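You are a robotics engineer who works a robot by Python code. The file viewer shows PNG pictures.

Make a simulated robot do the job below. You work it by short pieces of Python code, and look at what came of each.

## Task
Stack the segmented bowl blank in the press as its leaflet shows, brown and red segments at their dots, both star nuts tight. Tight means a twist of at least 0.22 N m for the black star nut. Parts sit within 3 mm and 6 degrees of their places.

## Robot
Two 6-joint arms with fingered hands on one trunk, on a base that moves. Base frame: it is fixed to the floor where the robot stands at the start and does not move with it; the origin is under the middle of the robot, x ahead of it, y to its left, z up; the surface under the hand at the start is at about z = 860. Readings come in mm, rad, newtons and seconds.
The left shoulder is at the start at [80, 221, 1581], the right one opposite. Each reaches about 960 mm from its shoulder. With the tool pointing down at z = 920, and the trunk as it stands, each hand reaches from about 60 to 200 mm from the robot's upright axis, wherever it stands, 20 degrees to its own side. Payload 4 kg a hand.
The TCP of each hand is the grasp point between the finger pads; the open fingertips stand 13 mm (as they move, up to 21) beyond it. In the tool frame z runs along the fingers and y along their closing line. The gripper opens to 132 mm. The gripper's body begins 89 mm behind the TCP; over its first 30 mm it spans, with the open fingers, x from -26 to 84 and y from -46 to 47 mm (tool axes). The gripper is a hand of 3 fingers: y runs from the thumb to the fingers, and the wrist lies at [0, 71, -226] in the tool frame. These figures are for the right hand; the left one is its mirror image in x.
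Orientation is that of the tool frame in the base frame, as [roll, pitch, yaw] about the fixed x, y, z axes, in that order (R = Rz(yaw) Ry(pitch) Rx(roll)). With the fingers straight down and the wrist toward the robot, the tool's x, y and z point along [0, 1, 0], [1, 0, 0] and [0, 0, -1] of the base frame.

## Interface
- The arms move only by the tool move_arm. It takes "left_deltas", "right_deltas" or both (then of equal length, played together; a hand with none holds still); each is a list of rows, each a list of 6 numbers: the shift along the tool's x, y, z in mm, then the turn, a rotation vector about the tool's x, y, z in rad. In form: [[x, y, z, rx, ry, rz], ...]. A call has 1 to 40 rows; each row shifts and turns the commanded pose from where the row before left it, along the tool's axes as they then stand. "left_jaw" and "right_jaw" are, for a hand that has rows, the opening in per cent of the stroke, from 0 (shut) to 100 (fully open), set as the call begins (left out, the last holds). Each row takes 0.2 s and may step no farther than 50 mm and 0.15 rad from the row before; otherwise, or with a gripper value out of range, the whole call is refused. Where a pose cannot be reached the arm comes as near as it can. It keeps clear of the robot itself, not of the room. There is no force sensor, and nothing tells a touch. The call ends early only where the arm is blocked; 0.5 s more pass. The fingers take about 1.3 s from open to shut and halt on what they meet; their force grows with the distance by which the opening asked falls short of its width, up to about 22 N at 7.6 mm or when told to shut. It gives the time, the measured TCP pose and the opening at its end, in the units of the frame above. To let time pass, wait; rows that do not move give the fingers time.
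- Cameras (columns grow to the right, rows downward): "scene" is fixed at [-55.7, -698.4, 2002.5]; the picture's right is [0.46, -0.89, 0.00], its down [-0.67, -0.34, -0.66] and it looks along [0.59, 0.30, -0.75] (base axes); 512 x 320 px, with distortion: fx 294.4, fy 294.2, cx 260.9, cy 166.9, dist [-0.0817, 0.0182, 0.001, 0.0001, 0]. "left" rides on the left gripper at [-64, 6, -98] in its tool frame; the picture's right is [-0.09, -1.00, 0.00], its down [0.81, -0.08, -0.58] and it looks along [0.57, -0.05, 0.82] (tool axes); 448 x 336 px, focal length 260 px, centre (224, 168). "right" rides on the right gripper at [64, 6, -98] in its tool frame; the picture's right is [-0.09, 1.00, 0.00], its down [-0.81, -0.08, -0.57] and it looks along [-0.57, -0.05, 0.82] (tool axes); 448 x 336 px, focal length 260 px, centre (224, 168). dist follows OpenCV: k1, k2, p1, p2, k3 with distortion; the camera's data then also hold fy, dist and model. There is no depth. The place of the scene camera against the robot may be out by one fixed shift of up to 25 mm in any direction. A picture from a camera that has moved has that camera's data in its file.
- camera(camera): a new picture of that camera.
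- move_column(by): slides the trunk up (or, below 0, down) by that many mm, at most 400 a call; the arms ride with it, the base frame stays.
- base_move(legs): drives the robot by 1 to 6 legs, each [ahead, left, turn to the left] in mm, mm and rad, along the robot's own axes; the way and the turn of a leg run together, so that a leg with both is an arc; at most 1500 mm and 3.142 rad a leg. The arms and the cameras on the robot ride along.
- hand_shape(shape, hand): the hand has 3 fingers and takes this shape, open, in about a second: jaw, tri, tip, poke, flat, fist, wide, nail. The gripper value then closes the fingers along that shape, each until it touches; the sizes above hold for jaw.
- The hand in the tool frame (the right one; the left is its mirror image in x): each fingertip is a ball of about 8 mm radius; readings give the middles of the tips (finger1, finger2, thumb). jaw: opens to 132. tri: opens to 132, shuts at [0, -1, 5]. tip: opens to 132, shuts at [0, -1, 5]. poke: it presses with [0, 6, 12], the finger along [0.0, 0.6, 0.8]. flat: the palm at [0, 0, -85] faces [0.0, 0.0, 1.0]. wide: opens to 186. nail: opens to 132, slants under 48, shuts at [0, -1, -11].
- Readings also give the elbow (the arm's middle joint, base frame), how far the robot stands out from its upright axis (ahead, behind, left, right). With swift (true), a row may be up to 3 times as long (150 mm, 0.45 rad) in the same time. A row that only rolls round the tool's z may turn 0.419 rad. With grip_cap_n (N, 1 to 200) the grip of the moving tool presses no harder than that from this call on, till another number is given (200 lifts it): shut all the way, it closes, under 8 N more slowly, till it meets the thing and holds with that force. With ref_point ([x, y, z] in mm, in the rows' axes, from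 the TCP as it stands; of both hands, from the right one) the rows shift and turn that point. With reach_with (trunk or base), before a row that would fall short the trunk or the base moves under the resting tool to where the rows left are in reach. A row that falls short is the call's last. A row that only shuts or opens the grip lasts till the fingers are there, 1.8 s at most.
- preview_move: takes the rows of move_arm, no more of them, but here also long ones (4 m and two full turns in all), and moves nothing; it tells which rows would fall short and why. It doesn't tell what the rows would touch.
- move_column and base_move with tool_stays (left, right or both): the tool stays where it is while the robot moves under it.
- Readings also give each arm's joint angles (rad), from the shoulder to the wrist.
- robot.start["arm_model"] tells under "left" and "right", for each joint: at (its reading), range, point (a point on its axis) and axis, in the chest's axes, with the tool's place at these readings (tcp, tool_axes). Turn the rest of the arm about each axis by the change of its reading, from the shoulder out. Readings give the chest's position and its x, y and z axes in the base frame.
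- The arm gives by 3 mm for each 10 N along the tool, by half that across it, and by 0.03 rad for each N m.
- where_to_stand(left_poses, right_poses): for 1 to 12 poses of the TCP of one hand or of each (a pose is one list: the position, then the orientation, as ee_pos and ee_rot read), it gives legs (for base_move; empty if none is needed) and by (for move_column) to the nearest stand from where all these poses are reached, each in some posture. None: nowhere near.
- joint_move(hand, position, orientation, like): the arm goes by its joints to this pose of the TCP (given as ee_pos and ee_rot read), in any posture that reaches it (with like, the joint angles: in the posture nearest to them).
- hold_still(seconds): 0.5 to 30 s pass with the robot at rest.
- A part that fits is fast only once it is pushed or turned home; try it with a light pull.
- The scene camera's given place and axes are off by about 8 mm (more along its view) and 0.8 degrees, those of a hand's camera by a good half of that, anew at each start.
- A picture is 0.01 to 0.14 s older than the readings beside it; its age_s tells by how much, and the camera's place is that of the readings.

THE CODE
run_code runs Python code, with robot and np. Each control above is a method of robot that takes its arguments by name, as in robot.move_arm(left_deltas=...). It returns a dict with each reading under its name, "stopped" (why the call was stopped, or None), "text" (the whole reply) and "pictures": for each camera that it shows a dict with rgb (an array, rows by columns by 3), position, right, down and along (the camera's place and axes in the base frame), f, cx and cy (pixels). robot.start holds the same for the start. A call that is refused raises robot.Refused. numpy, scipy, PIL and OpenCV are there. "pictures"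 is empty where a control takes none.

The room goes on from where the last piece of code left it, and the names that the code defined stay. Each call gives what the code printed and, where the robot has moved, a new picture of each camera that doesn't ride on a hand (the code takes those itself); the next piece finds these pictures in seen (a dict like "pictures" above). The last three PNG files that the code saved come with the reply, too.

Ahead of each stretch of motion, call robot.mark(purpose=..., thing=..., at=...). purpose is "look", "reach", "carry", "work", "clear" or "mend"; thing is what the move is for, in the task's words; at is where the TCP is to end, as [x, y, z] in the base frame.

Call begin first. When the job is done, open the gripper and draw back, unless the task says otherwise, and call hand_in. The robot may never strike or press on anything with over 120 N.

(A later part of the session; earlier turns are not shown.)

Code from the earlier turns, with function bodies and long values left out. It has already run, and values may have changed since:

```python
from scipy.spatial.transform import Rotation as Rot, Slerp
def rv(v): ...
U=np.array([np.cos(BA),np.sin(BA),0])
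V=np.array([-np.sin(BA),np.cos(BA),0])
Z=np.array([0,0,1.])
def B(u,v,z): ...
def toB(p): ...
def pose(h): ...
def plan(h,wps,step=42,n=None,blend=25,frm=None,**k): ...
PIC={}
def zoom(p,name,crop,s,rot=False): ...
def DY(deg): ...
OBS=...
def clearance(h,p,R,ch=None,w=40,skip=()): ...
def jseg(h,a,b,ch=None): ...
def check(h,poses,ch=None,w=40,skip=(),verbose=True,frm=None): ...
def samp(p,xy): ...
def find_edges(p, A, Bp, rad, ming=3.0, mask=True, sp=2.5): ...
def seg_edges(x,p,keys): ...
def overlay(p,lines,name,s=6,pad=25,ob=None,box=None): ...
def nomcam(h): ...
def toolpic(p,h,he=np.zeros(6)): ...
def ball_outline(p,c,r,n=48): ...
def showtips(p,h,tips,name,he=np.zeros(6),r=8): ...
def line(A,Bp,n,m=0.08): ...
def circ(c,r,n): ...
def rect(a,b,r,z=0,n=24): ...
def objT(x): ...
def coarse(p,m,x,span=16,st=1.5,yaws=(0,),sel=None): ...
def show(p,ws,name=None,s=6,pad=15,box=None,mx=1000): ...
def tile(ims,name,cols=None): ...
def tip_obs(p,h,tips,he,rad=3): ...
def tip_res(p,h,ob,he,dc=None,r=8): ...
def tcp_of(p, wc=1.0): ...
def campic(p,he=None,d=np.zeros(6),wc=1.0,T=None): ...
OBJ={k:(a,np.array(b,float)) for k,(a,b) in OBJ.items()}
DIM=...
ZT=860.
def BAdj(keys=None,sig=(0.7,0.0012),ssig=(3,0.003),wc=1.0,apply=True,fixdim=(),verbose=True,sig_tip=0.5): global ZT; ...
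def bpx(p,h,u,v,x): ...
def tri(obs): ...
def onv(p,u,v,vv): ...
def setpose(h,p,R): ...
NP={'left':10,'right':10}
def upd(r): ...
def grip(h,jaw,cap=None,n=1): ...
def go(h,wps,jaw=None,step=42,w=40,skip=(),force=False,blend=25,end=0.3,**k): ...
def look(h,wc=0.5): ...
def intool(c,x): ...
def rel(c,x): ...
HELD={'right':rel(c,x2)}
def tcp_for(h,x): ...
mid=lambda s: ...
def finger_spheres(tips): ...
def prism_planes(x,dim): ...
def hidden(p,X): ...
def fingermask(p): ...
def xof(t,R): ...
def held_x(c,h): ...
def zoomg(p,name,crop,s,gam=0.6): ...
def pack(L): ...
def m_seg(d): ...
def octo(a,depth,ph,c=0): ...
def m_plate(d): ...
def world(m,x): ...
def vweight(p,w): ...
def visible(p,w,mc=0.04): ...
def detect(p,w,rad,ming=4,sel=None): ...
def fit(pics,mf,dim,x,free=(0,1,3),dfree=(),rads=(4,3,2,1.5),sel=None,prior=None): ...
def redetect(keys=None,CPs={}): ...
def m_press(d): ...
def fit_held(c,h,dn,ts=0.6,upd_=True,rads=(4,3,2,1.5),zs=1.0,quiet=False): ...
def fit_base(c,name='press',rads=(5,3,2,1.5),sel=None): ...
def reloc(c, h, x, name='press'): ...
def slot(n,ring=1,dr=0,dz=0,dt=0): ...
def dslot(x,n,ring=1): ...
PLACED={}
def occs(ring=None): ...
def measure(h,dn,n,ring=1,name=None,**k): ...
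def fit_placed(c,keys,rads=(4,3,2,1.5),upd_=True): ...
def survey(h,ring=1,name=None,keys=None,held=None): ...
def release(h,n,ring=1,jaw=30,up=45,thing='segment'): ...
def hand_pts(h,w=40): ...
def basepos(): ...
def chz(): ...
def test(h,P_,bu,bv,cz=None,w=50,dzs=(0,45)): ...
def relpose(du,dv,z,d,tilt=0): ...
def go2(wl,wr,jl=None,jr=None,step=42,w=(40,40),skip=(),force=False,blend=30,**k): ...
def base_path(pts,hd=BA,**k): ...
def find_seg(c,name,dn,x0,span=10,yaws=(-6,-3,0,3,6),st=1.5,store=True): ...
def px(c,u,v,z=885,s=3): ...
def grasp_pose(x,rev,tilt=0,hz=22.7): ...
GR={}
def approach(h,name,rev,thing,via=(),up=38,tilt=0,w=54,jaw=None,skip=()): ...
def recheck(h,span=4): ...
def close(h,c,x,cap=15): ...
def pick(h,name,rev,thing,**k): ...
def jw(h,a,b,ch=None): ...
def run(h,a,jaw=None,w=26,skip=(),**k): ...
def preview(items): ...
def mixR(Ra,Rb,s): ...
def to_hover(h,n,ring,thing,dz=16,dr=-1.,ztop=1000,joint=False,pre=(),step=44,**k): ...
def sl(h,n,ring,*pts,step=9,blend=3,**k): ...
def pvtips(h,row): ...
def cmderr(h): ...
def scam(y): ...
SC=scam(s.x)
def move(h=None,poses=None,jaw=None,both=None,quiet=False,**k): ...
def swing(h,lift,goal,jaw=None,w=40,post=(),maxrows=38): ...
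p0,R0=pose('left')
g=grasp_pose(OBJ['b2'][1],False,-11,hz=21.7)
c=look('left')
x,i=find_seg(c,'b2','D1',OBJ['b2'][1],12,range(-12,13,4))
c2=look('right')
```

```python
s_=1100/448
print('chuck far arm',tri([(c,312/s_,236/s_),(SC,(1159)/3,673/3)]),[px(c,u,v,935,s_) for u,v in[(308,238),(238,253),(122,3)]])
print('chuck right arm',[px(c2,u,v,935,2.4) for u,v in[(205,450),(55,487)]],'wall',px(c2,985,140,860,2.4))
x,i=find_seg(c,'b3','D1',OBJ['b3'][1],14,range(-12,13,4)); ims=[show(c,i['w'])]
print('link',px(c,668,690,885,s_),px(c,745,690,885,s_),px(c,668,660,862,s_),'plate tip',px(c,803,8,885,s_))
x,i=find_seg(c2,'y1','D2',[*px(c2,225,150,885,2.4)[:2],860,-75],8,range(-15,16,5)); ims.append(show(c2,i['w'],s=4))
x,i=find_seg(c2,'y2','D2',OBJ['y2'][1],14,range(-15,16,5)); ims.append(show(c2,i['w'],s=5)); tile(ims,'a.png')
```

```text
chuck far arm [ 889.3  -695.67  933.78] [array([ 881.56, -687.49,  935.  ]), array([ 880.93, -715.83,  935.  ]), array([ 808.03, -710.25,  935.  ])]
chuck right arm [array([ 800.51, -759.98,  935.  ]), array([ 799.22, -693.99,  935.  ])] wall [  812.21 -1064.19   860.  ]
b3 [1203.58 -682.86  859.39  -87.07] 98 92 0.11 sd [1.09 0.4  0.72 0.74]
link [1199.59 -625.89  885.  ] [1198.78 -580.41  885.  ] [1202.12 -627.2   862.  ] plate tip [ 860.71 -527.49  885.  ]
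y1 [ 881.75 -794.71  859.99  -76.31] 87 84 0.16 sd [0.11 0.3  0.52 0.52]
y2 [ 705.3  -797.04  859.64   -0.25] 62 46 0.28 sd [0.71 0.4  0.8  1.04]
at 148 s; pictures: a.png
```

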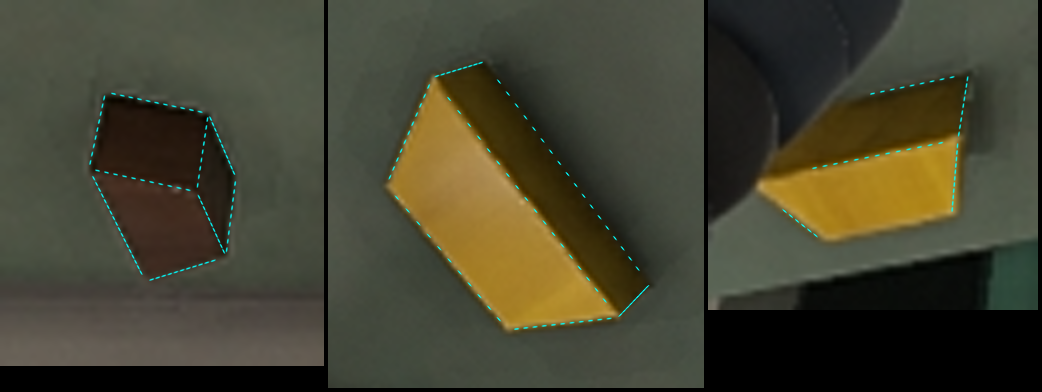

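```python
del OBS['chuck']; OBS['chuckA']=[700,888,-713,-677,943]; OBS['chuckB']=[778,814,-788,-600,943]; OBS['chuckC']=[750,842,-741,-648,925]; OBS['chuckD']=[730,860,-725,-665,925]; OBS['chuckE']=[765,825,-760,-630,925]
OBS['rack']=[945,1050,-836,-540,880]; OBS['pegs']=[975,1040,-825,-555,903]; OBS['rwall']=[-500,1500,-1500,-1068,2500]; OBS['link']=[1188,1214,-627,-578,888]
OBS['jawplate1']=[825,940,-528,-365,890]; OBS['jawplate2']=[820,935,-1025,-855,890]; OBS['jawplate3']=[682,797,-1025,-855,890]
def grasp_pose(x,rev,tilt=0,hz=None):
    hz=hz or (22.7 if tilt==0 else 21.8)
    d=x[3]+(180 if rev else 0); R=DY(d)@rv([np.radians(tilt),0,0])
    c=B(x[0],x[1],ZT+hz-4.6)
    return c-R@np.array([0,-0.5,4.6]),R
def recheck(h,span=4):
    name,rev,tilt=GR[h]; c=look(h); dn=OBJ[name][0]; x,i=find_seg(c,name,dn,OBJ[name][1],span,(-2,0,2),1)
    g=grasp_pose(x,rev,tilt); t=DY(x[3]+(180 if rev else 0)).T@(g[0]-c['T'][0]); a=np.degrees(Rot.from_matrix(g[1]@c['T'][1].T).as_rotvec()[2]); good=i['inl']>0.55*i['n'] and i['inl']>25
    print('to go',t,'yaw %.1f'%a,'good',good); show(c,i['w'],'a.png',box=(0,0,448,336),mx=800)
    ok=good and abs(t[0])<(1.5 if rev else 3) and abs(t[1])<4 and abs(t[2])<1.8 and abs(a)<3
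    return ok,good,c,x
print(pick('left','b2',False,'brown segment',tilt=-11,w=48))
```

```text
left rows 6 dq 0.13 margin 0.25 clear -3 ('jawplate1', 25, 5) q [-0.45, 0.27, 1.08, -0.51, -1.41, -1.39]
Traceback (most recent call last):
  File "code66", line 16, in <module>
    print(pick('left','b2',False,'brown segment',tilt=-11,w=48))
          ~~~~^^^^^^^^^^^^^^^^^^^^^^^^^^^^^^^^^^^^^^^^^^^^^^^^^
  File "code40", line 21, in pick
    ok,good,c,x=approach(h,name,rev,thing,**k)
                ~~~~~~~~^^^^^^^^^^^^^^^^^^^^^^
  File "code40", line 10, in approach
    go(h,list(via)+[(g[0]+up*Z,g[1]),g],step=38,w=w,blend=16,jaw=jaw,skip=skip,end=0.25)
    ~~^^^^^^^^^^^^^^^^^^^^^^^^^^^^^^^^^^^^^^^^^^^^^^^^^^^^^^^^^^^^^^^^^^^^^^^^^^^^^^^^^^
  File "code26", line 26, in go
    if not((ok or force) and len(a)<=40 and preview({h:a})): raise RuntimeError('path not ok')
                                                             ^^^^^^^^^^^^^^^^^^^^^^^^^^^^^^^^^
RuntimeError: path not ok
at 148 s; pictures: none, as the robot has not moved
```

```python
OBS['jawplate1']=[825,885,-528,-365,890]; OBS['jawplate1b']=[825,940,-495,-395,890]
OBS['jawplate2']=[820,880,-1025,-852,890]; OBS['jawplate2b']=[820,935,-995,-885,890]; OBS['jawplate3']=[682,742,-1025,-852,890]; OBS['jawplate3b']=[682,797,-995,-885,890]
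print(pick('left','b2',False,'brown segment',tilt=-11,w=48))
```

```text
left rows 6 dq 0.13 margin 0.25 clear 2 ('table', 21, 5) q [-0.45, 0.27, 1.08, -0.51, -1.41, -1.39]
left t 149.2 atB [ 909.26 -574.31  880.8 ] err [-1.08  3.38 -0.66] 0.005 w 47.9
b2 [ 910.13 -575.76  858.63 -111.04] 80 61 0.2 sd [0.13 0.08 0.29 0.24]
to go [ 1.5   0.98 -1.01] yaw 0.2 good True
grip left t 151.3 w 23.6 [[-11.3, 19.5, 5.6], [11.1, 20.3, 4.7], [-0.5, -19.0, 3.3]] [ 907.91 -574.71  880.1 ]
held [ 911.17 -576.3   858.55 -111.32   -0.09   -0.19] in tool [ 3.31 -3.12 20.92] change [ 1.86 -0.27  0.7  -0.26  0.   -0.17] 73 42 0.37
True
at 151 s; pictures: scene, a.png
```

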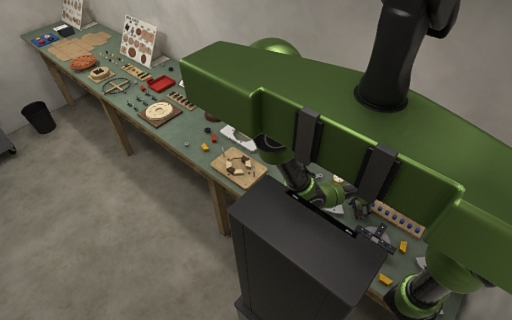

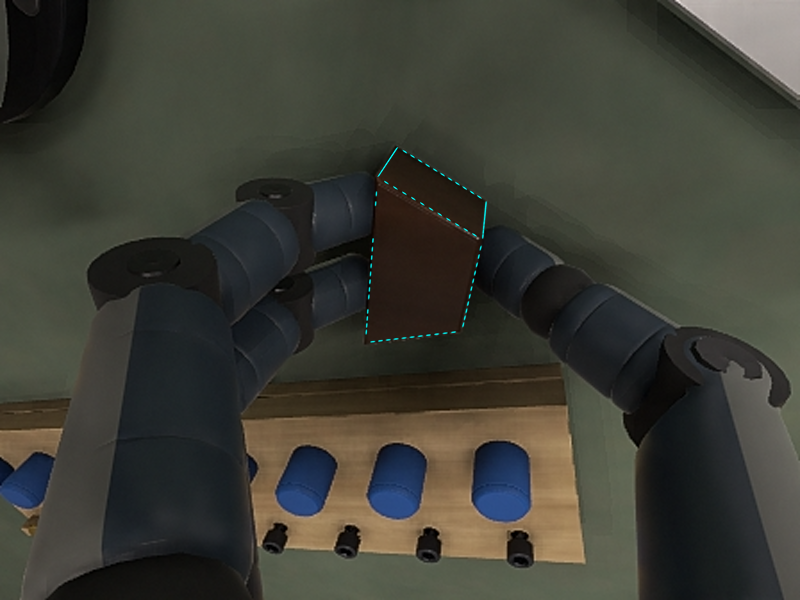

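```python
def go2(wl,wr,jl=None,jr=None,step=44,w=(40,40),skip=(),blend=30,maxrows=38,**k):
    kw=dict(blend=blend,start=0.35,end=0.25)
    while True:
        a=plan('left',wl,step=step,**kw); b=plan('right',wr,step=step,**kw); n=max(len(a),len(b))
        if n<=maxrows: break
        step+=3
    a=plan('left',wl,n=n,**kw); b=plan('right',wr,n=n,**kw)
    ok=check('left',a,w=w[0],skip=skip)&check('right',b,w=w[1],skip=skip)
    Ll,rl=hand_pts('left',w[0]); Lr,rr=hand_pts('right',w[1])
    dm=min((np.linalg.norm((pa+Ll@Ra.T)[:,None]-(pb+Lr@Rb.T)[None],axis=2)-rl[:,None]-rr[None]).min() for (pa,Ra),(pb,Rb) in zip(a,b)); print('hands apart %.0f'%dm,'step',step)
    if not(ok and dm>15 and preview({'left':a,'right':b})): raise RuntimeError('path not ok')
    if step>48: k['swift']=True
    return move(both={'left':(a,jl),'right':(b,jr)},**k)
p0,R0=pose('left'); g=grasp_pose(OBJ['b3'][1],False,-11); print(test('right',g,625,-470,w=42))
L1=(p0+135*Z+15*V,R0)
robot.mark(purpose='reach',thing='brown segment',at=g[0].tolist())
go2([(p0+50*Z,R0),L1]+jseg('left',L1,relpose(385,320,1040,110,-11)),[relpose(550,-213,1020,-87,-11)],jr=33,w=(26,50))
base_path([(625,-470)])
c=look('right'); x,i=find_seg(c,'b3','D1',OBJ['b3'][1],8); show(c,i['w'],'a.png',box=(0,0,448,336),mx=1100);
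```

```text
marg [0.3  0.51] q [ 0.04  0.35  1.09  0.51 -1.5   1.43] clear (np.float64(-15.759369662337576), 'wall', 34)
left rows 36 dq 0.16 margin 0.15 clear 18 ('table', 21, 0) q [0.39, -0.15, 2.03, 0.53, -1.85, 1.69]
right rows 36 dq 0.01 margin 0.15 clear 31 ('rwall', 38, 0) q [0.04, 0.26, 1.5, 0.52, -1.78, 1.57]
hands apart 182 step 44
left t 159.2 atB [ 794.28 -298.26 1042.2 ] err [2.94 1.28 2.19] 0.002 w 23.7
right t 159.2 atB [ 956.  -831.8 1020.9] err [-0.33  0.74  0.9 ] 0.009 w 41.7
t 162.0 base [ 623.56 -467.93] -0.222 L [1011.29 -146.08 1042.1 ] R [1176.34 -677.14 1022.1 ]
b3 [1202.77 -680.42  859.33  -88.32] 74 55 0.27 sd [0.16 0.17 0.76 0.52]
at 162 s; pictures: scene, a.png
```

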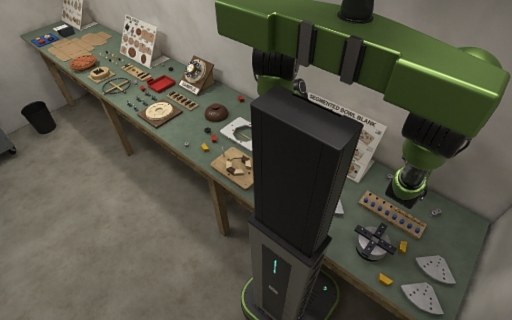

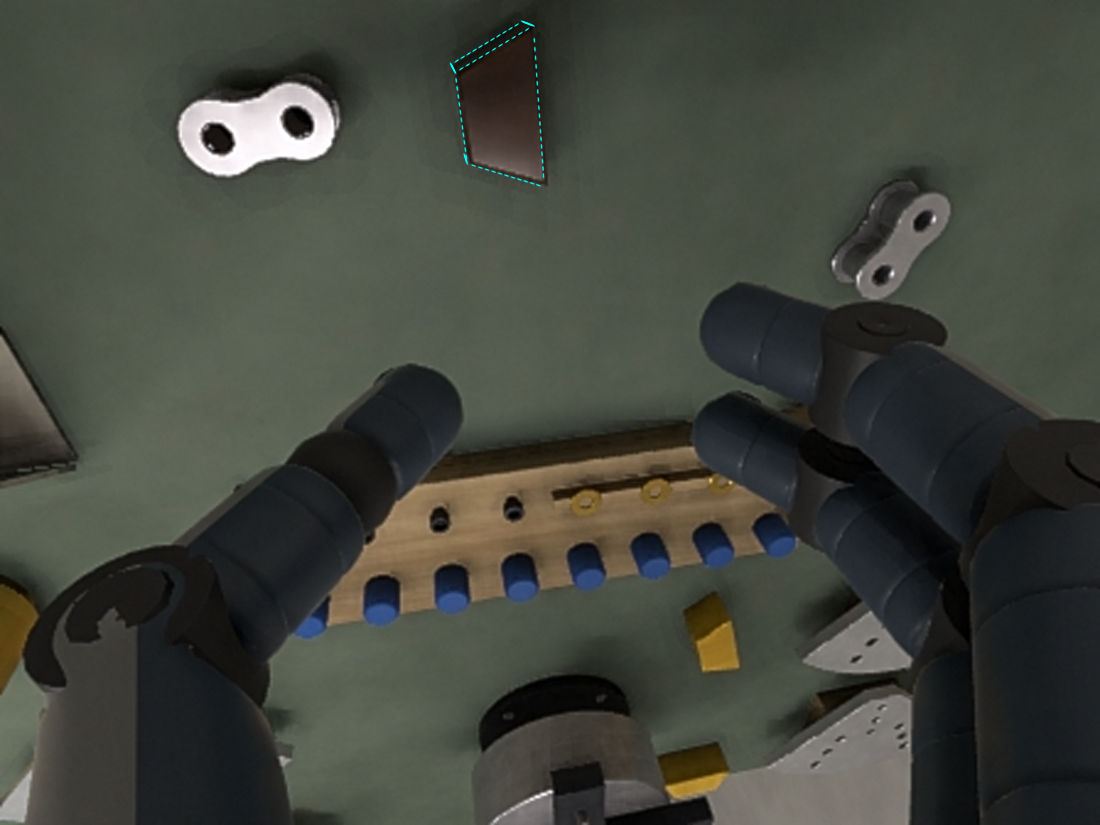

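```python
print('link end',px(c,338,122,884,s_),px(c,300,82,884,s_),px(c,300,160,884,s_))
def grasp_pose(x,rev,tilt=0,hz=None):
    tx,ty,dx,dy=(tuple(tilt)+(0,0,0))[:4] if isinstance(tilt,tuple) else (tilt,0,0,0)
    hz=hz or (22.7-(0.9 if tx else 0)-(0.8 if ty else 0))
    D=DY(x[3]+(180 if rev else 0)); R=D@rv([np.radians(tx),0,0])@rv([0,np.radians(ty),0])
    c=B(x[0],x[1],ZT+hz-4.6)+D@[dx,dy,0]
    return c-R@np.array([0,-0.5,4.6]),R
e=px(c,338,122,884,s_); OBS['link']=[e[0]-11,e[0]+11,e[1],-575,886]; OBS['wall'][0]=1272
for tl in[(-11,11,-3,0),(-11,11,-3,2.5)]:
    g=grasp_pose(OBJ['b3'][1],False,tl); print(test('right',g,*basepos(),w=42),clearance('right',*g,w=42,skip=('wall','table')),clearance('right',*g,w=42))
```

```text
link end [1204.36 -628.25  884.  ] [1216.31 -619.48  884.  ] [1193.86 -613.9   884.  ]
marg [0.6  0.62] q [ 0.04  0.21  1.28  0.53 -1.39  1.34] clear (np.float64(-0.9751535733544241), 'link', 25) (np.float64(-0.9751535733544241), 'link', 25) (np.float64(-0.9751535733544241), 'link', 25)
marg [0.6  0.62] q [ 0.05  0.21  1.28  0.53 -1.39  1.33] clear (np.float64(1.2063679375224243), 'link', 25) (np.float64(1.2063679375224243), 'link', 25) (np.float64(1.2063679375224243), 'link', 25)
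at 162 s; pictures: none, as the robot has not moved
```

```python
tl=(-10.5,11,-3,2.5); g=grasp_pose(OBJ['b3'][1],False,tl); GR['right']=('b3',False,tl)
go('right',[(g[0]+60*Z,g[1]),(g[0]+24*Z,g[1])],w=42,end=0.2)
ok,good,c,x=recheck('right')
if good:
    g=grasp_pose(x,False,tl); go('right',[(g[0]+19*Z,g[1]),g],w=42,step=12,blend=4,force=True)
    ok,good,c,x=recheck('right'); print(ok)
```

```text
right rows 6 dq 0.13 margin 0.28 clear 7 ('wall', 34, 3) q [0.06, 0.23, 1.19, 0.55, -1.33, 1.29]
right t 163.7 atB [1203.24 -682.04  905.  ] err [4.29 0.67 0.42] 0.004 w 41.7
b3 [1202.66 -680.7   859.43  -86.52] 80 69 0.18 sd [0.12 0.1  0.33 0.29]
to go [-3.85  1.06 24.04] yaw 1.7 good True
right rows 5 dq 0.04 margin 0.60 clear 2 ('link', 25, 4) q [0.06, 0.25, 1.09, 0.56, -1.29, 1.21]
right t 165.0 atB [1197.44 -684.04  881.3 ] err [-1.48 -0.94  0.72] 0.005 w 41.7
b3 [1202.33 -680.95  859.66  -86.5 ] 79 62 0.23 sd [0.09 0.09 0.24 0.27]
to go [1.44 0.15 0.4 ] yaw 0.1 good True
True
at 165 s; pictures: scene, a.png
```

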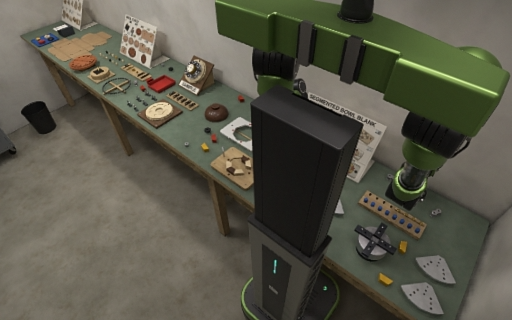

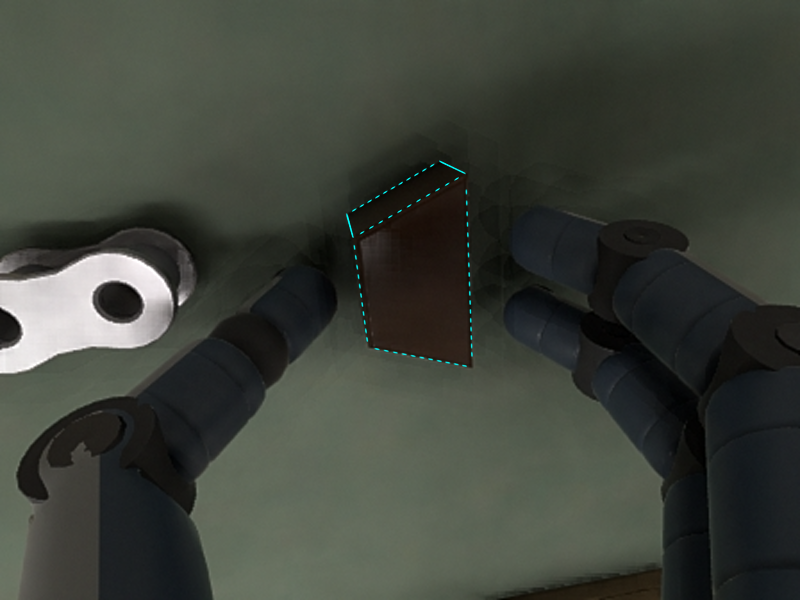

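```python
c=close('right',c,x); show(c,world(m_seg(DIM['D1']),held_x(c,'right')),'b.png',box=(100,30,348,236),mx=800)
p0,R0=pose('right'); T=tcp_for('right',slot(270)); print(test('right',T,300,15,w=26,dzs=(0,40,110))); print(test('left',tcp_for('left',slot(90)),300,15,w=26,dzs=(0,40,110)))
robot.mark(purpose='carry',thing='brown segment',at=T[0].tolist())
b=basepos(); go('right',[(p0+50*Z-8*U,R0),(p0+130*Z-70*U,R0),(B(b[0]+465,b[1]-50,1015),T[1])],w=26)
base_path([(410,-440),(300,15)])
c=look('right'); fit_held(c,'right','D1',rads=(6,4,3,2,1.5))
hv=tcp_for('right',slot(270,dz=75,dr=0)); go('right',[hv],w=26,end=0.2)
c,d=measure('right','D1',270,name='a.png'); print('cmd-true',toB(cmderr('right')))
for dr,dz in[(0,0),(3,9),(4,30)]: print(dr,dz,clearance('right',*tcp_for('right',slot(270,dz=dz,dr=dr)),w=23,skip=('table',)))
```

```text
grip right t 166.5 w 23.8 [[12.1, 18.7, 5.6], [-11.5, 18.6, 6.1], [-0.3, -20.2, 2.6]] [1197.07 -684.23  879.7 ]
held [1201.93 -683.53  859.9   -87.24    0.03   -0.14] in tool [ 0.99 -3.69 19.77] change [-0.38 -1.94  1.78 -0.71  0.14 -0.12] 80 53 0.34
marg [0.89 0.78 0.59] q [-0.4  -0.02  1.79  0.42 -1.41  1.89] clear (np.float64(2.4055613394350246), 'rodR', 7)
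marg [0.72 0.62 0.44] q [-0.35  0.1   1.67  0.48 -1.57  1.97] clear (np.float64(4.557936614903031), 'rodL', 7)
right rows 10 dq 0.18 margin 0.37 clear 12 ('wall', 34, 0) q [-0.39, -0.04, 1.83, 0.43, -1.45, 1.88]
right t 169.7 atB [1086.78 -518.47 1016.9 ] err [-1.88 -0.56  1.9 ] 0.007 w 23.8
t 174.4 base [305.54  13.86] -0.221 L [ 689.54  332.22 1042.  ] R [ 763.73  -41.69 1018.6 ]
held [768.92 -41.22 999.03 -90.34  -0.55  -0.51] in tool [ 1.71 -3.59 18.88] change [ 0.53  0.09  1.01 -0.08 -0.18 -0.42] 78 49 0.3
right rows 4 dq 0.06 margin 0.58 clear 23 ('rodR', 11, 3) q [-0.41, -0.03, 1.69, 0.44, -1.32, 1.83]
right t 175.8 atB [764.95 -31.48 968.4 ] err [-0.21 -2.36 -0.02] 0.002 w 23.4
held [770.22 -30.09 949.68 -89.99  -0.03  -0.58] in tool [ 1.78 -3.46 18.81] change [ 0.06 -0.11  0.1   0.06 -0.09 -0.54] 73 59 0.23
press off [ 0.65  1.29  0.4  -0.02 -0.01  0.  ] 121 103 0.16 sd [0.09 0.09 0.15]
>> dr dt dz dyaw tilt [ 2.71 -0.93 74.38 -0.   -0.03 -0.57]
cmd-true [0.69 1.61 0.13]
0 0 (np.float64(1.8577237336807428), 'rodR', 7)
3 9 (np.float64(-1.1351226646172776), 'rodR', 7)
4 30 (np.float64(2.7408055907810525), 'rodR', 5)
at 176 s; pictures: scene, b.png, a.png
```

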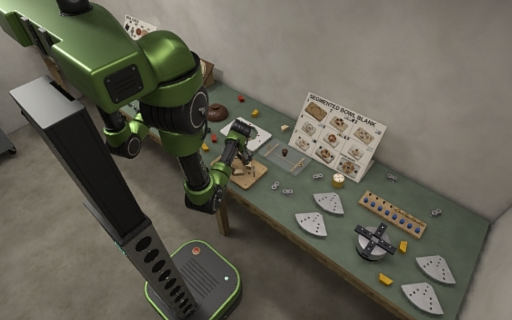

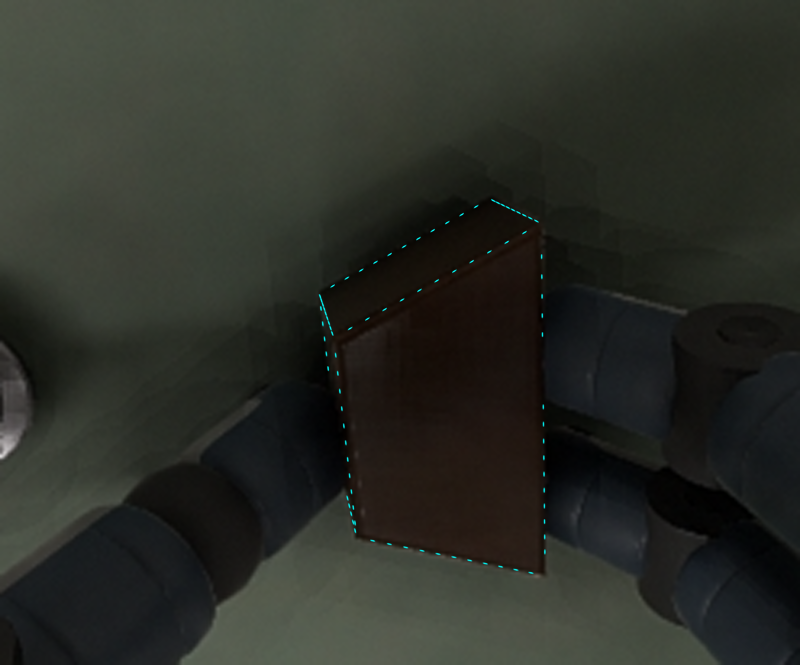

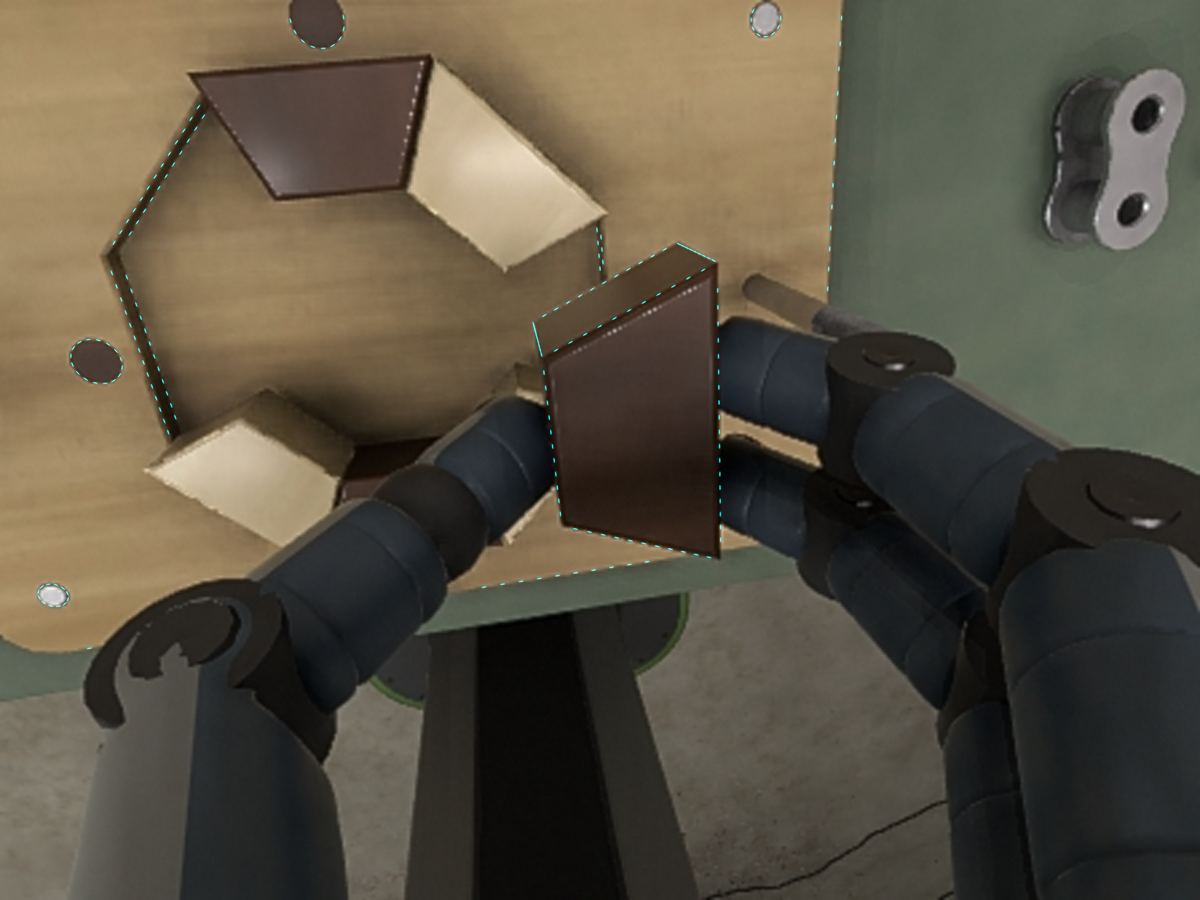

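```python
OBS['rodL']=[767,774,118.7,125.7,955]; OBS['rodR']=[767,774,-88.1,-81.1,955]
def nb(c,h,keys,dn='D1',upd_=True):
    c['occ_held']=[(held_x(c,h),DIM[dn])]; return fit_placed(c,keys,upd_=upd_)
nb(c,'right',[(1,315),(1,0),(1,135),(1,225)])
sl('right',270,1,(2.5,66,-0.2),(2.5,29,-0.2),step=20,blend=5,force=True)
c,d=measure('right','D1',270,name='a.png'); print('cmd-true',toB(cmderr('right'))); nb(c,'right',[(1,315),(1,225)]);
```

```text
placed (1, 315) [-0.25 -0.07 -0.59  0.22  0.01 -0.  ] 51 45 0.24 sd [0.16 0.16 0.37]
  placed (1, 0) [-0.1  -1.02 -0.22  0.43  0.01 -0.01] 51 50 0.18 sd [0.14 0.21 0.34]
  placed (1, 135) [-0.43 -0.75 -0.12 -0.32 -0.04 -0.04] 79 60 0.3 sd [0.23 0.23 0.51]
  placed (1, 225) [-0.32 -0.68 -0.    0.11 -0.    0.  ] 17 16 0.1 sd [0.37 0.28 0.83]
right rows 5 dq 0.04 margin 0.71 clear 4 ('rodR', 5, 4) q [-0.4, -0.02, 1.55, 0.47, -1.19, 1.76]
right t 177.5 atB [764.85 -29.66 922.7 ] err [-0.02  2.02  0.4 ] 0.002 w 23.4
held [771.05 -29.55 904.44 -90.04   0.25   0.16] in tool [ 2.05 -3.64 18.63] change [ 0.23  0.21  0.2  -0.03  0.3   0.1 ] 71 58 0.22
press off [ 0.31  1.34 -0.08 -0.04 -0.02  0.01] 88 80 0.17 sd [0.09 0.1  0.11]
>> dr dt dz dyaw tilt [ 2.23  0.26 29.61 -0.04  0.26  0.19]
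cmd-true [ 0.39  1.65 -0.15]
  placed (1, 315) [-0.35  0.07 -0.99  0.09  0.02  0.  ] 51 43 0.21 sd [0.14 0.14 0.27]
  placed (1, 225) [-0.68 -0.36 -0.01 -0.07 -0.01 -0.01] 20 18 0.1 sd [0.43 0.25 0.91]
at 177 s; pictures: scene, a.png
```

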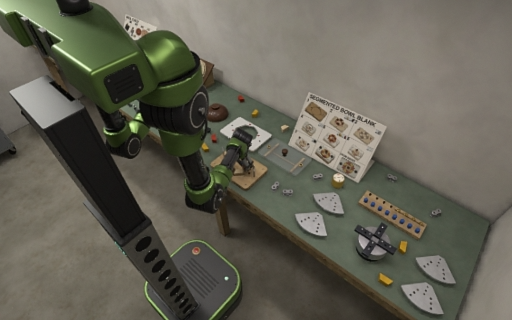

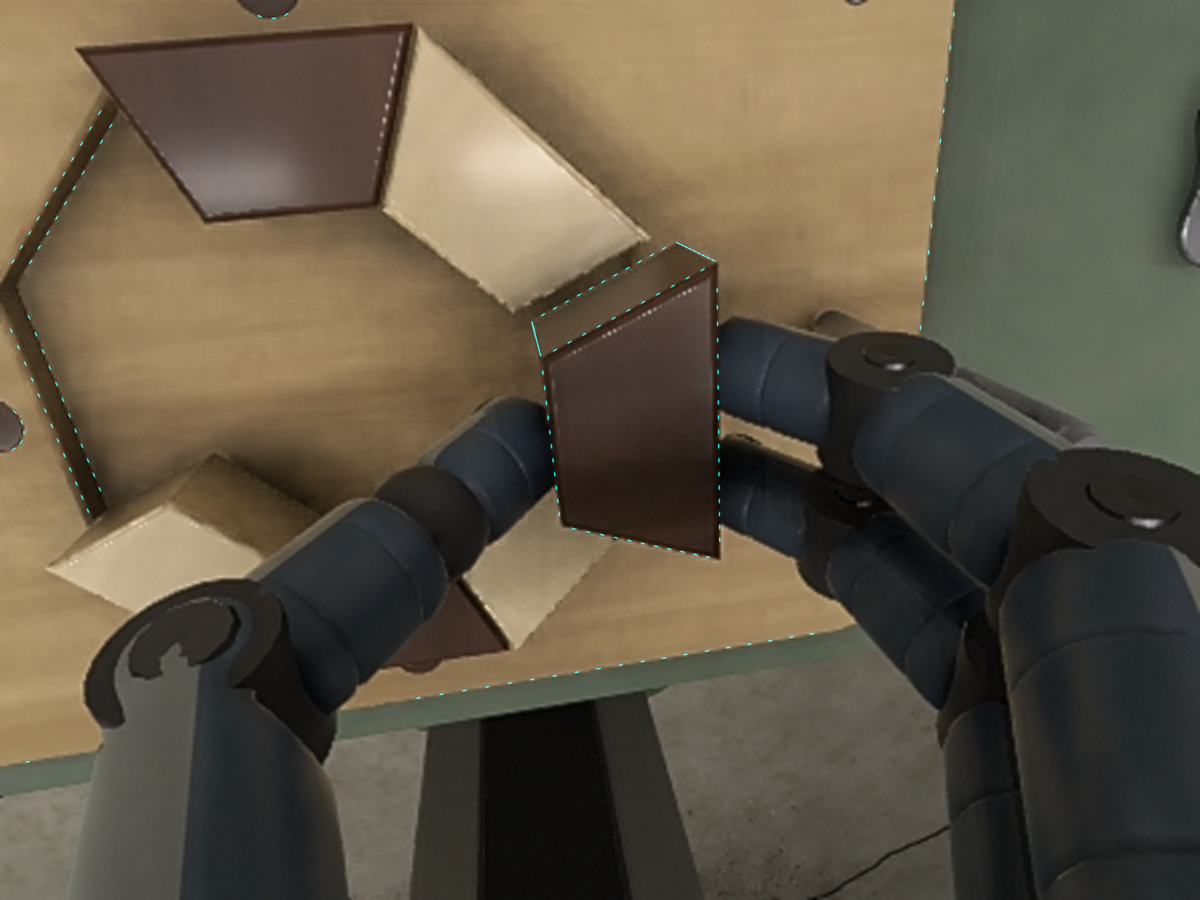

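```python
sl('right',270,1,(2.2,22,0),(1.2,14,0),(-0.2,9,-0.1),step=9,force=True)
c,d=measure('right','D1',270); print('cmd-true',toB(cmderr('right')))
if -1.2<d[0]<0.3 and abs(d[1])<1 and abs(d[2]-9)<1.5:
    sl('right',270,1,(-0.3,6,d[1]*.5),(-0.3,2.5,0),(0.2,-0.7,0),step=4,blend=2,force=True)
    c,d=measure('right','D1',270); print('cmd-true',toB(cmderr('right')))
zoom(c,'a.png',(0,0,448,336),2.8); nb(c,'right',[(1,315),(1,225)],upd_=False);
```

```text
right rows 5 dq 0.02 margin 0.82 clear 2 ('rodR', 7, 3) q [-0.4, -0.01, 1.47, 0.48, -1.14, 1.74]
right t 178.9 atB [766.4  -26.96 902.  ] err [ 1.56  2.2  -0.14] 0.005 w 23.4
held [772.71 -25.61 883.85 -89.74   0.3    0.21] in tool [ 2.38 -4.55 18.82] change [ 0.35  0.88 -0.27  0.26  0.03  0.05] 41 32 0.16
press off [ 1.16  1.22  0.09 -0.02 -0.02  0.02] 56 50 0.2 sd [0.14 0.11 0.1 ]
>> dr dt dz dyaw tilt [-1.85  1.06  8.85  0.24  0.32  0.23]
cmd-true [-0.26  0.92 -0.34]
  placed (1, 315) [-0.15  0.16 -0.63  0.22 -0.01 -0.01] 39 35 0.12 sd [0.15 0.14 0.21]
  placed (1, 225) [-0.61 -0.25 -0.05  0.06  0.02  0.02] 31 25 0.13 sd [0.48 0.14 0.47]
at 179 s; pictures: scene, a.png
```

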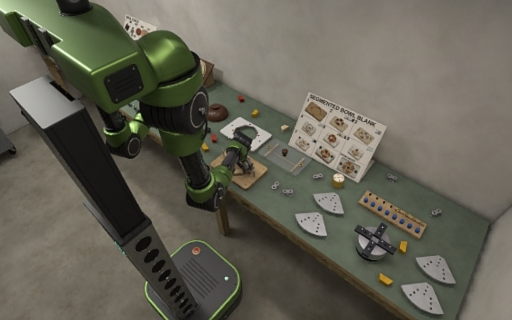

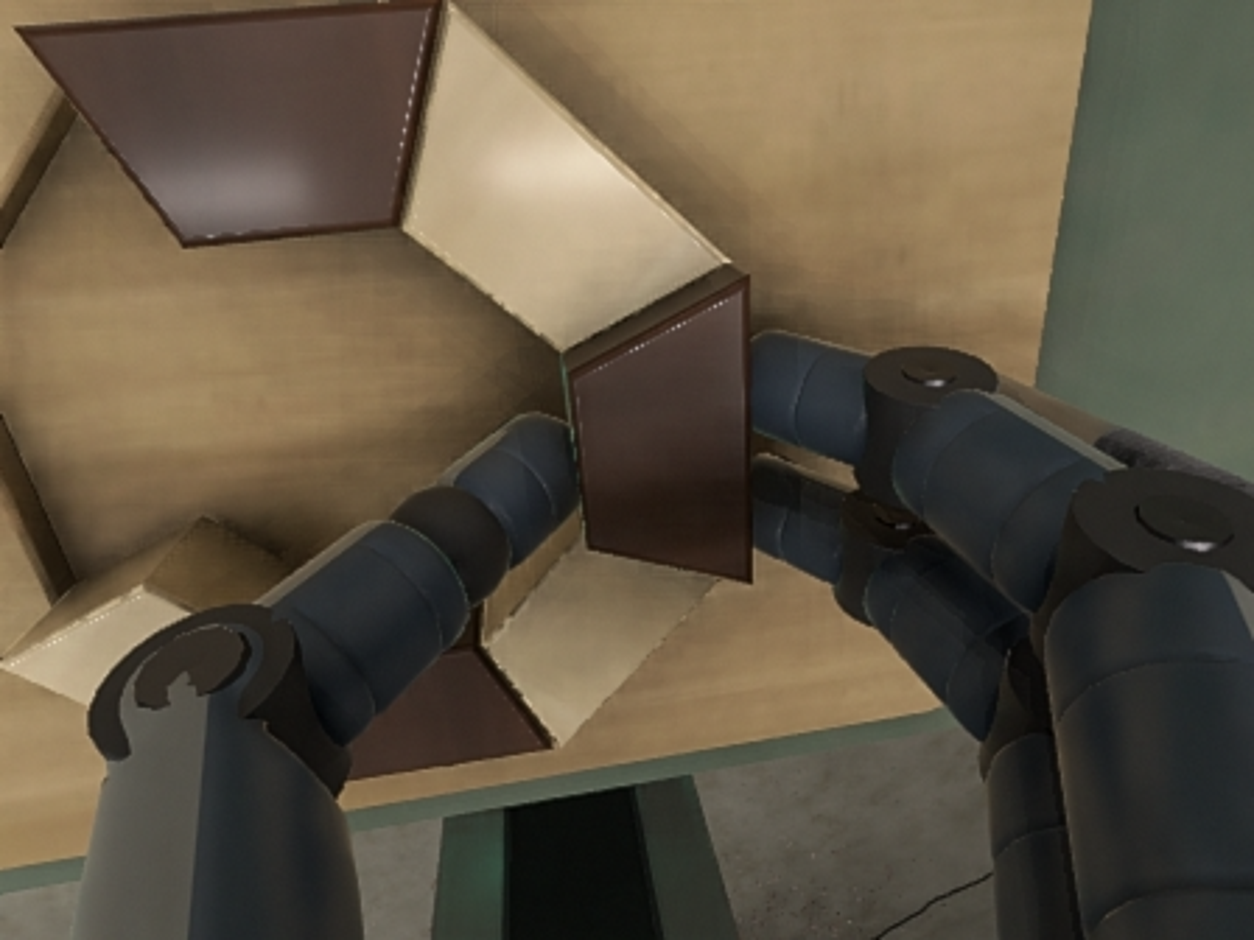

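```python
cp=campic(PIC['r%d'%(NP['right']-2)],wc=0.5); HELD['right']=(np.array([1.85,-3.5,18.8]),HELD['right'][1]); fit_held(cp,'right','D1',rads=(2,1.5))
c,d=measure('right','D1',270,rads=(1.3,1.0),name='a.png')
```

```text
held [770.27 -30.2  949.68 -89.9    0.19  -0.89] in tool [ 1.83 -3.35 18.83] change [-0.02 -0.15 -0.01 -0.15 -0.12 -0.46] 73 61 0.26
held [772.03 -26.87 883.66 -89.88   0.18  -0.24] in tool [ 1.62 -3.34 19.08] change [-0.15 -0.06 -0.27  0.01  0.    0.01] 56 43 0.18
press off [ 1.16  1.21  0.11 -0.02 -0.02  0.02] 56 50 0.2 sd [0.14 0.11 0.1 ]
>> dr dt dz dyaw tilt [-0.59  0.38  8.64  0.1   0.2  -0.22]
at 179 s; pictures: a.png
```

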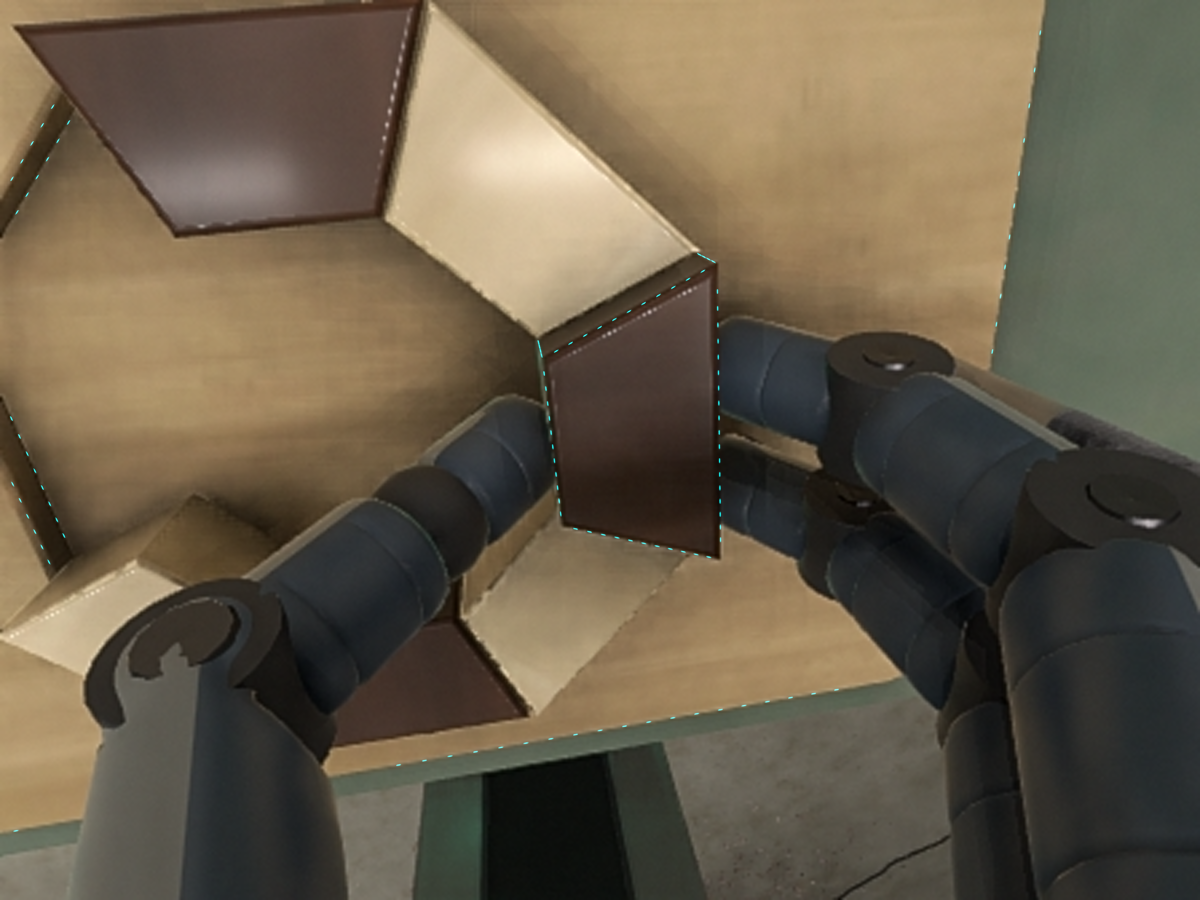

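```python
sl('right',270,1,(-0.5,6,0.2),(-0.4,2.5,0.1),(0.3,-0.7,0),step=4,blend=2,force=True)
c,d=measure('right','D1',270,rads=(2,1.3,1.0),name='b.png')
def release(h,n,ring=1,jaw=30,up=45,thing='segment',inward=0):
    PLACED[ring,n]=held_x({'T':pose(h)},h)[:4]; p,R=pose(h); inw=-(np.cos(np.radians(n))*U+np.sin(np.radians(n))*V)*inward
    robot.mark(purpose='clear',thing=thing,at=(p+up*Z+inw).tolist())
    a=[(p,R)]*3+plan(h,[(p+13*Z,R),(p+up*Z+inw,R)],step=22,start=0.35,end=0.6,blend=4)
    move(h,a,jaw)
if abs(d[2])<1.5 and abs(d[0])<1.2:
    release('right',270,jaw=25,thing='brown segment',inward=10,up=55); c=survey('right',name='a.png')
```

```text
right rows 5 dq 0.01 margin 0.87 clear 2 ('rodR', 7, 4) q [-0.4, -0.0, 1.44, 0.49, -1.11, 1.72]
right t 180.1 atB [765.55 -28.68 894.4 ] err [0.31 0.71 1.51] 0.009 w 24.5
held [769.33 -26.95 874.92 -91.21  -0.01  -0.43] in tool [ 0.7  -3.84 19.06] change [-0.91  0.45 -0.24 -1.34  0.14  0.1 ] 46 39 0.19
press off [-0.23  1.23 -0.44  0.01  0.    0.01] 37 36 0.13 sd [0.16 0.12 0.11]
>> dr dt dz dyaw tilt [-0.5  -0.95  0.47 -1.27  0.   -0.43]
right t 182.9 atB [764.81 -22.09 948.7 ] err [-0.43 -3.2  -0.63] 0.002 w 33.6
press off [ 0.49  0.62  0.97 -0.06 -0.01  0.  ] 132 119 0.2 sd [0.08 0.08 0.12]
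  placed (1, 0) [-0.1  -1.01 -0.36  0.36  0.01  0.  ] 41 37 0.18 sd [0.14 0.2  0.29]
  placed (1, 225) [-0.99 -0.92 -0.05 -0.53  0.01 -0.  ] 48 30 0.36 sd [0.37 0.17 0.49]
  placed (1, 135) [-0.43 -0.89 -0.12 -0.27  0.03 -0.02] 53 38 0.2 sd [0.21 0.25 0.53]
  placed (1, 315) [-0.1   0.68 -0.63  0.25  0.01  0.  ] 51 50 0.17 sd [0.15 0.15 0.3 ]
  placed (1, 180) [-1.55 -0.79 -0.03 -3.25 -0.   -0.  ] 18 13 0.33 sd [0.54 0.54 1.97]
  placed (1, 270) [ 0.05 -2.04  0.21 -1.59  0.02 -0.01] 56 37 0.22 sd [0.23 0.17 0.42]
at 183 s; pictures: scene, b.png, a.png
```

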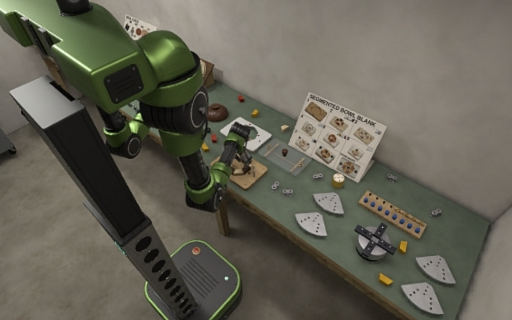

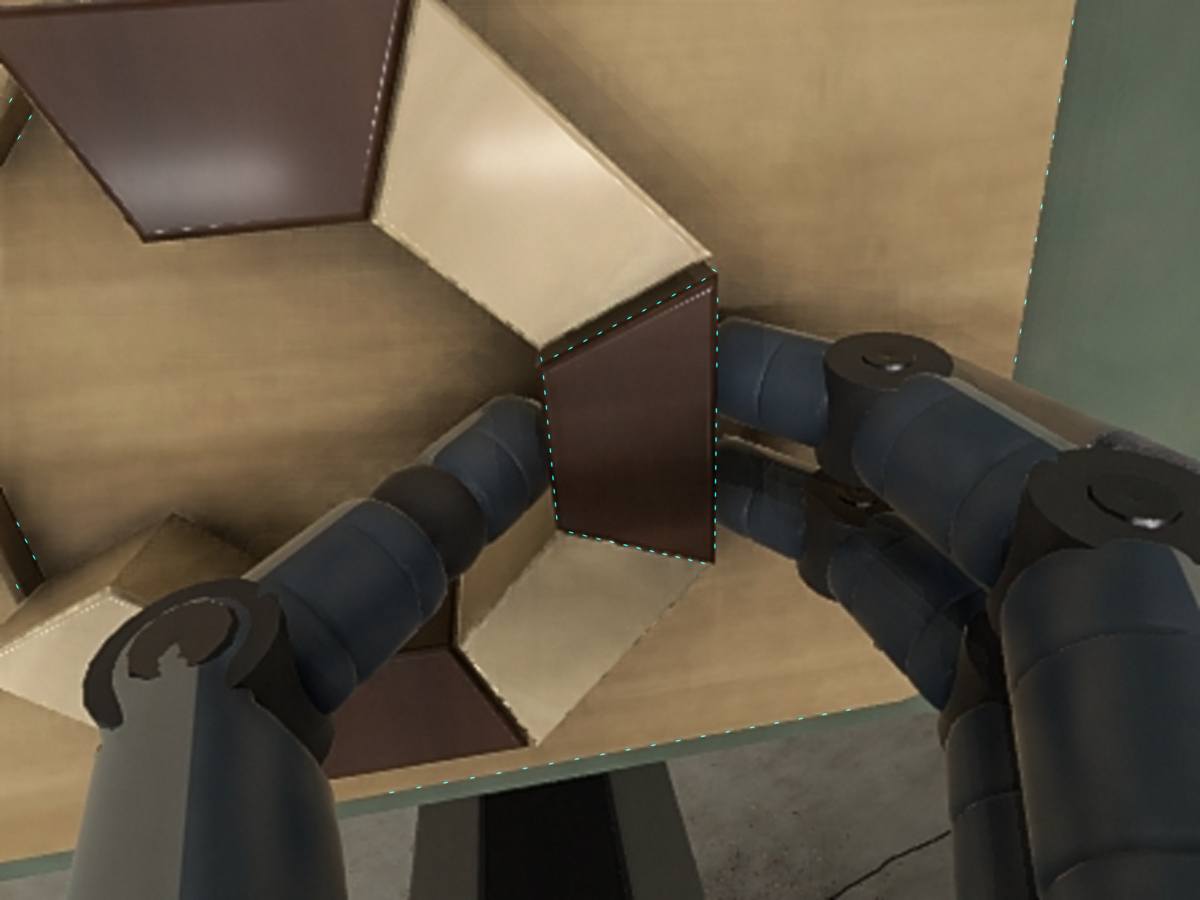

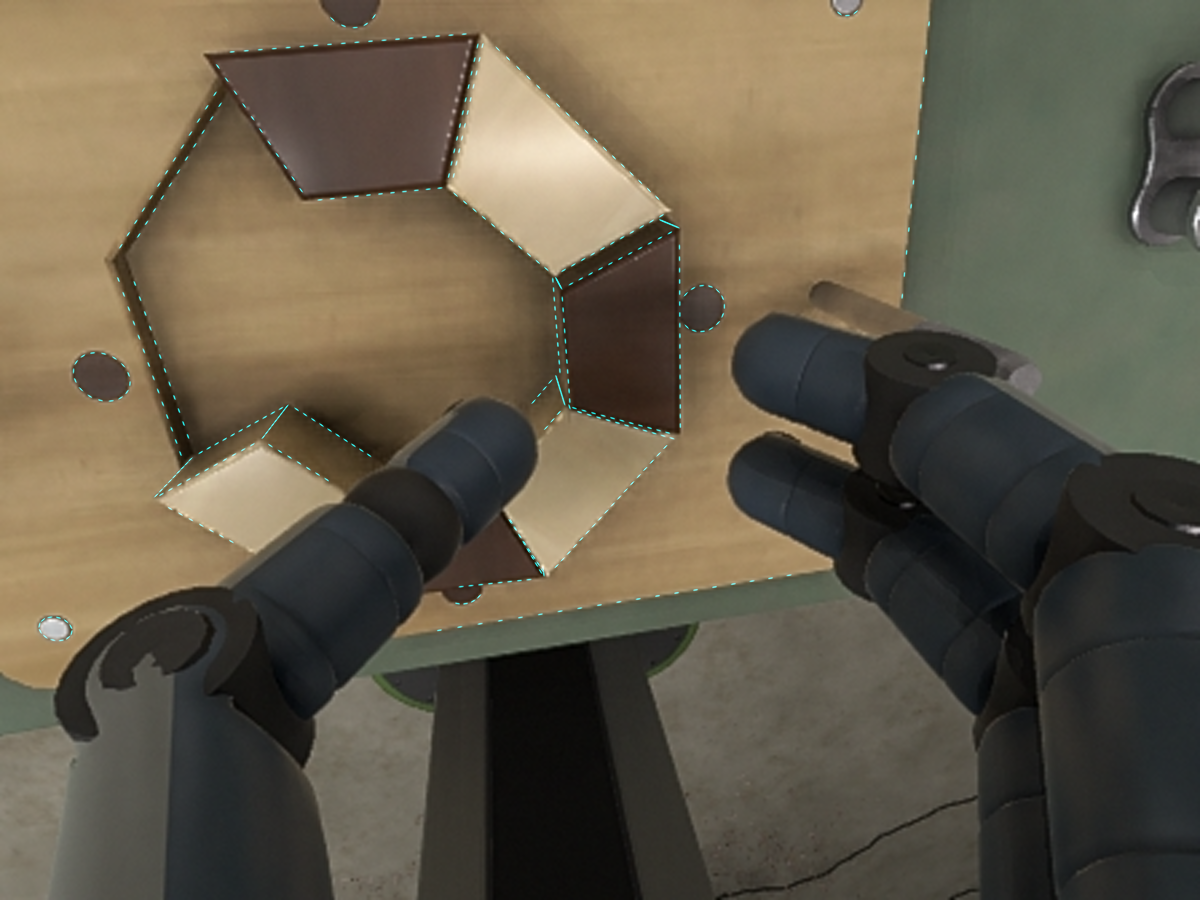

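```python
zoomg(c,'a.png',(150,20,290,225),6,0.7)
c2=dict(c,occ=[(x,DIM['D1']) for k,x in PLACED.items() if k!=(1,270)],occm=0.3)
for x0 in [np.r_[PLACED[1,270][:4],0,0],np.r_[slot(270,dz=1.5,dt=0),3,0],np.r_[slot(270,dz=1.5,dt=0),5,0]]:
    x,_,i=fit([c2],m_seg,DIM['D1'],x0,range(6),rads=(2.5,1.5,1.2),prior=lambda x:x[4:6]/10); print(dslot(x,270),i['n'],i['inl'],i['med'],i['sd'])
show(c2,i['w'],'b.png',s=9)
zoomg(PIC['r%d'%(NP['right']-1)],'c.png',(170,70,300,240),6,0.7)
```

```text
[ 0.68  0.03  2.24 -0.73  4.42 -2.81] 53 42 0.08 [0.67 0.8  0.77 0.46 1.79 1.86]
[ 0.8  -0.03  2.16 -0.75  4.34 -3.05] 54 42 0.1 [0.66 0.79 0.76 0.45 1.77 1.83]
[ 0.84  0.07  2.12 -0.7   4.8  -3.09] 57 43 0.1 [0.71 0.75 0.81 0.47 1.9  1.72]
at 183 s; pictures: a.png, b.png, c.png
```

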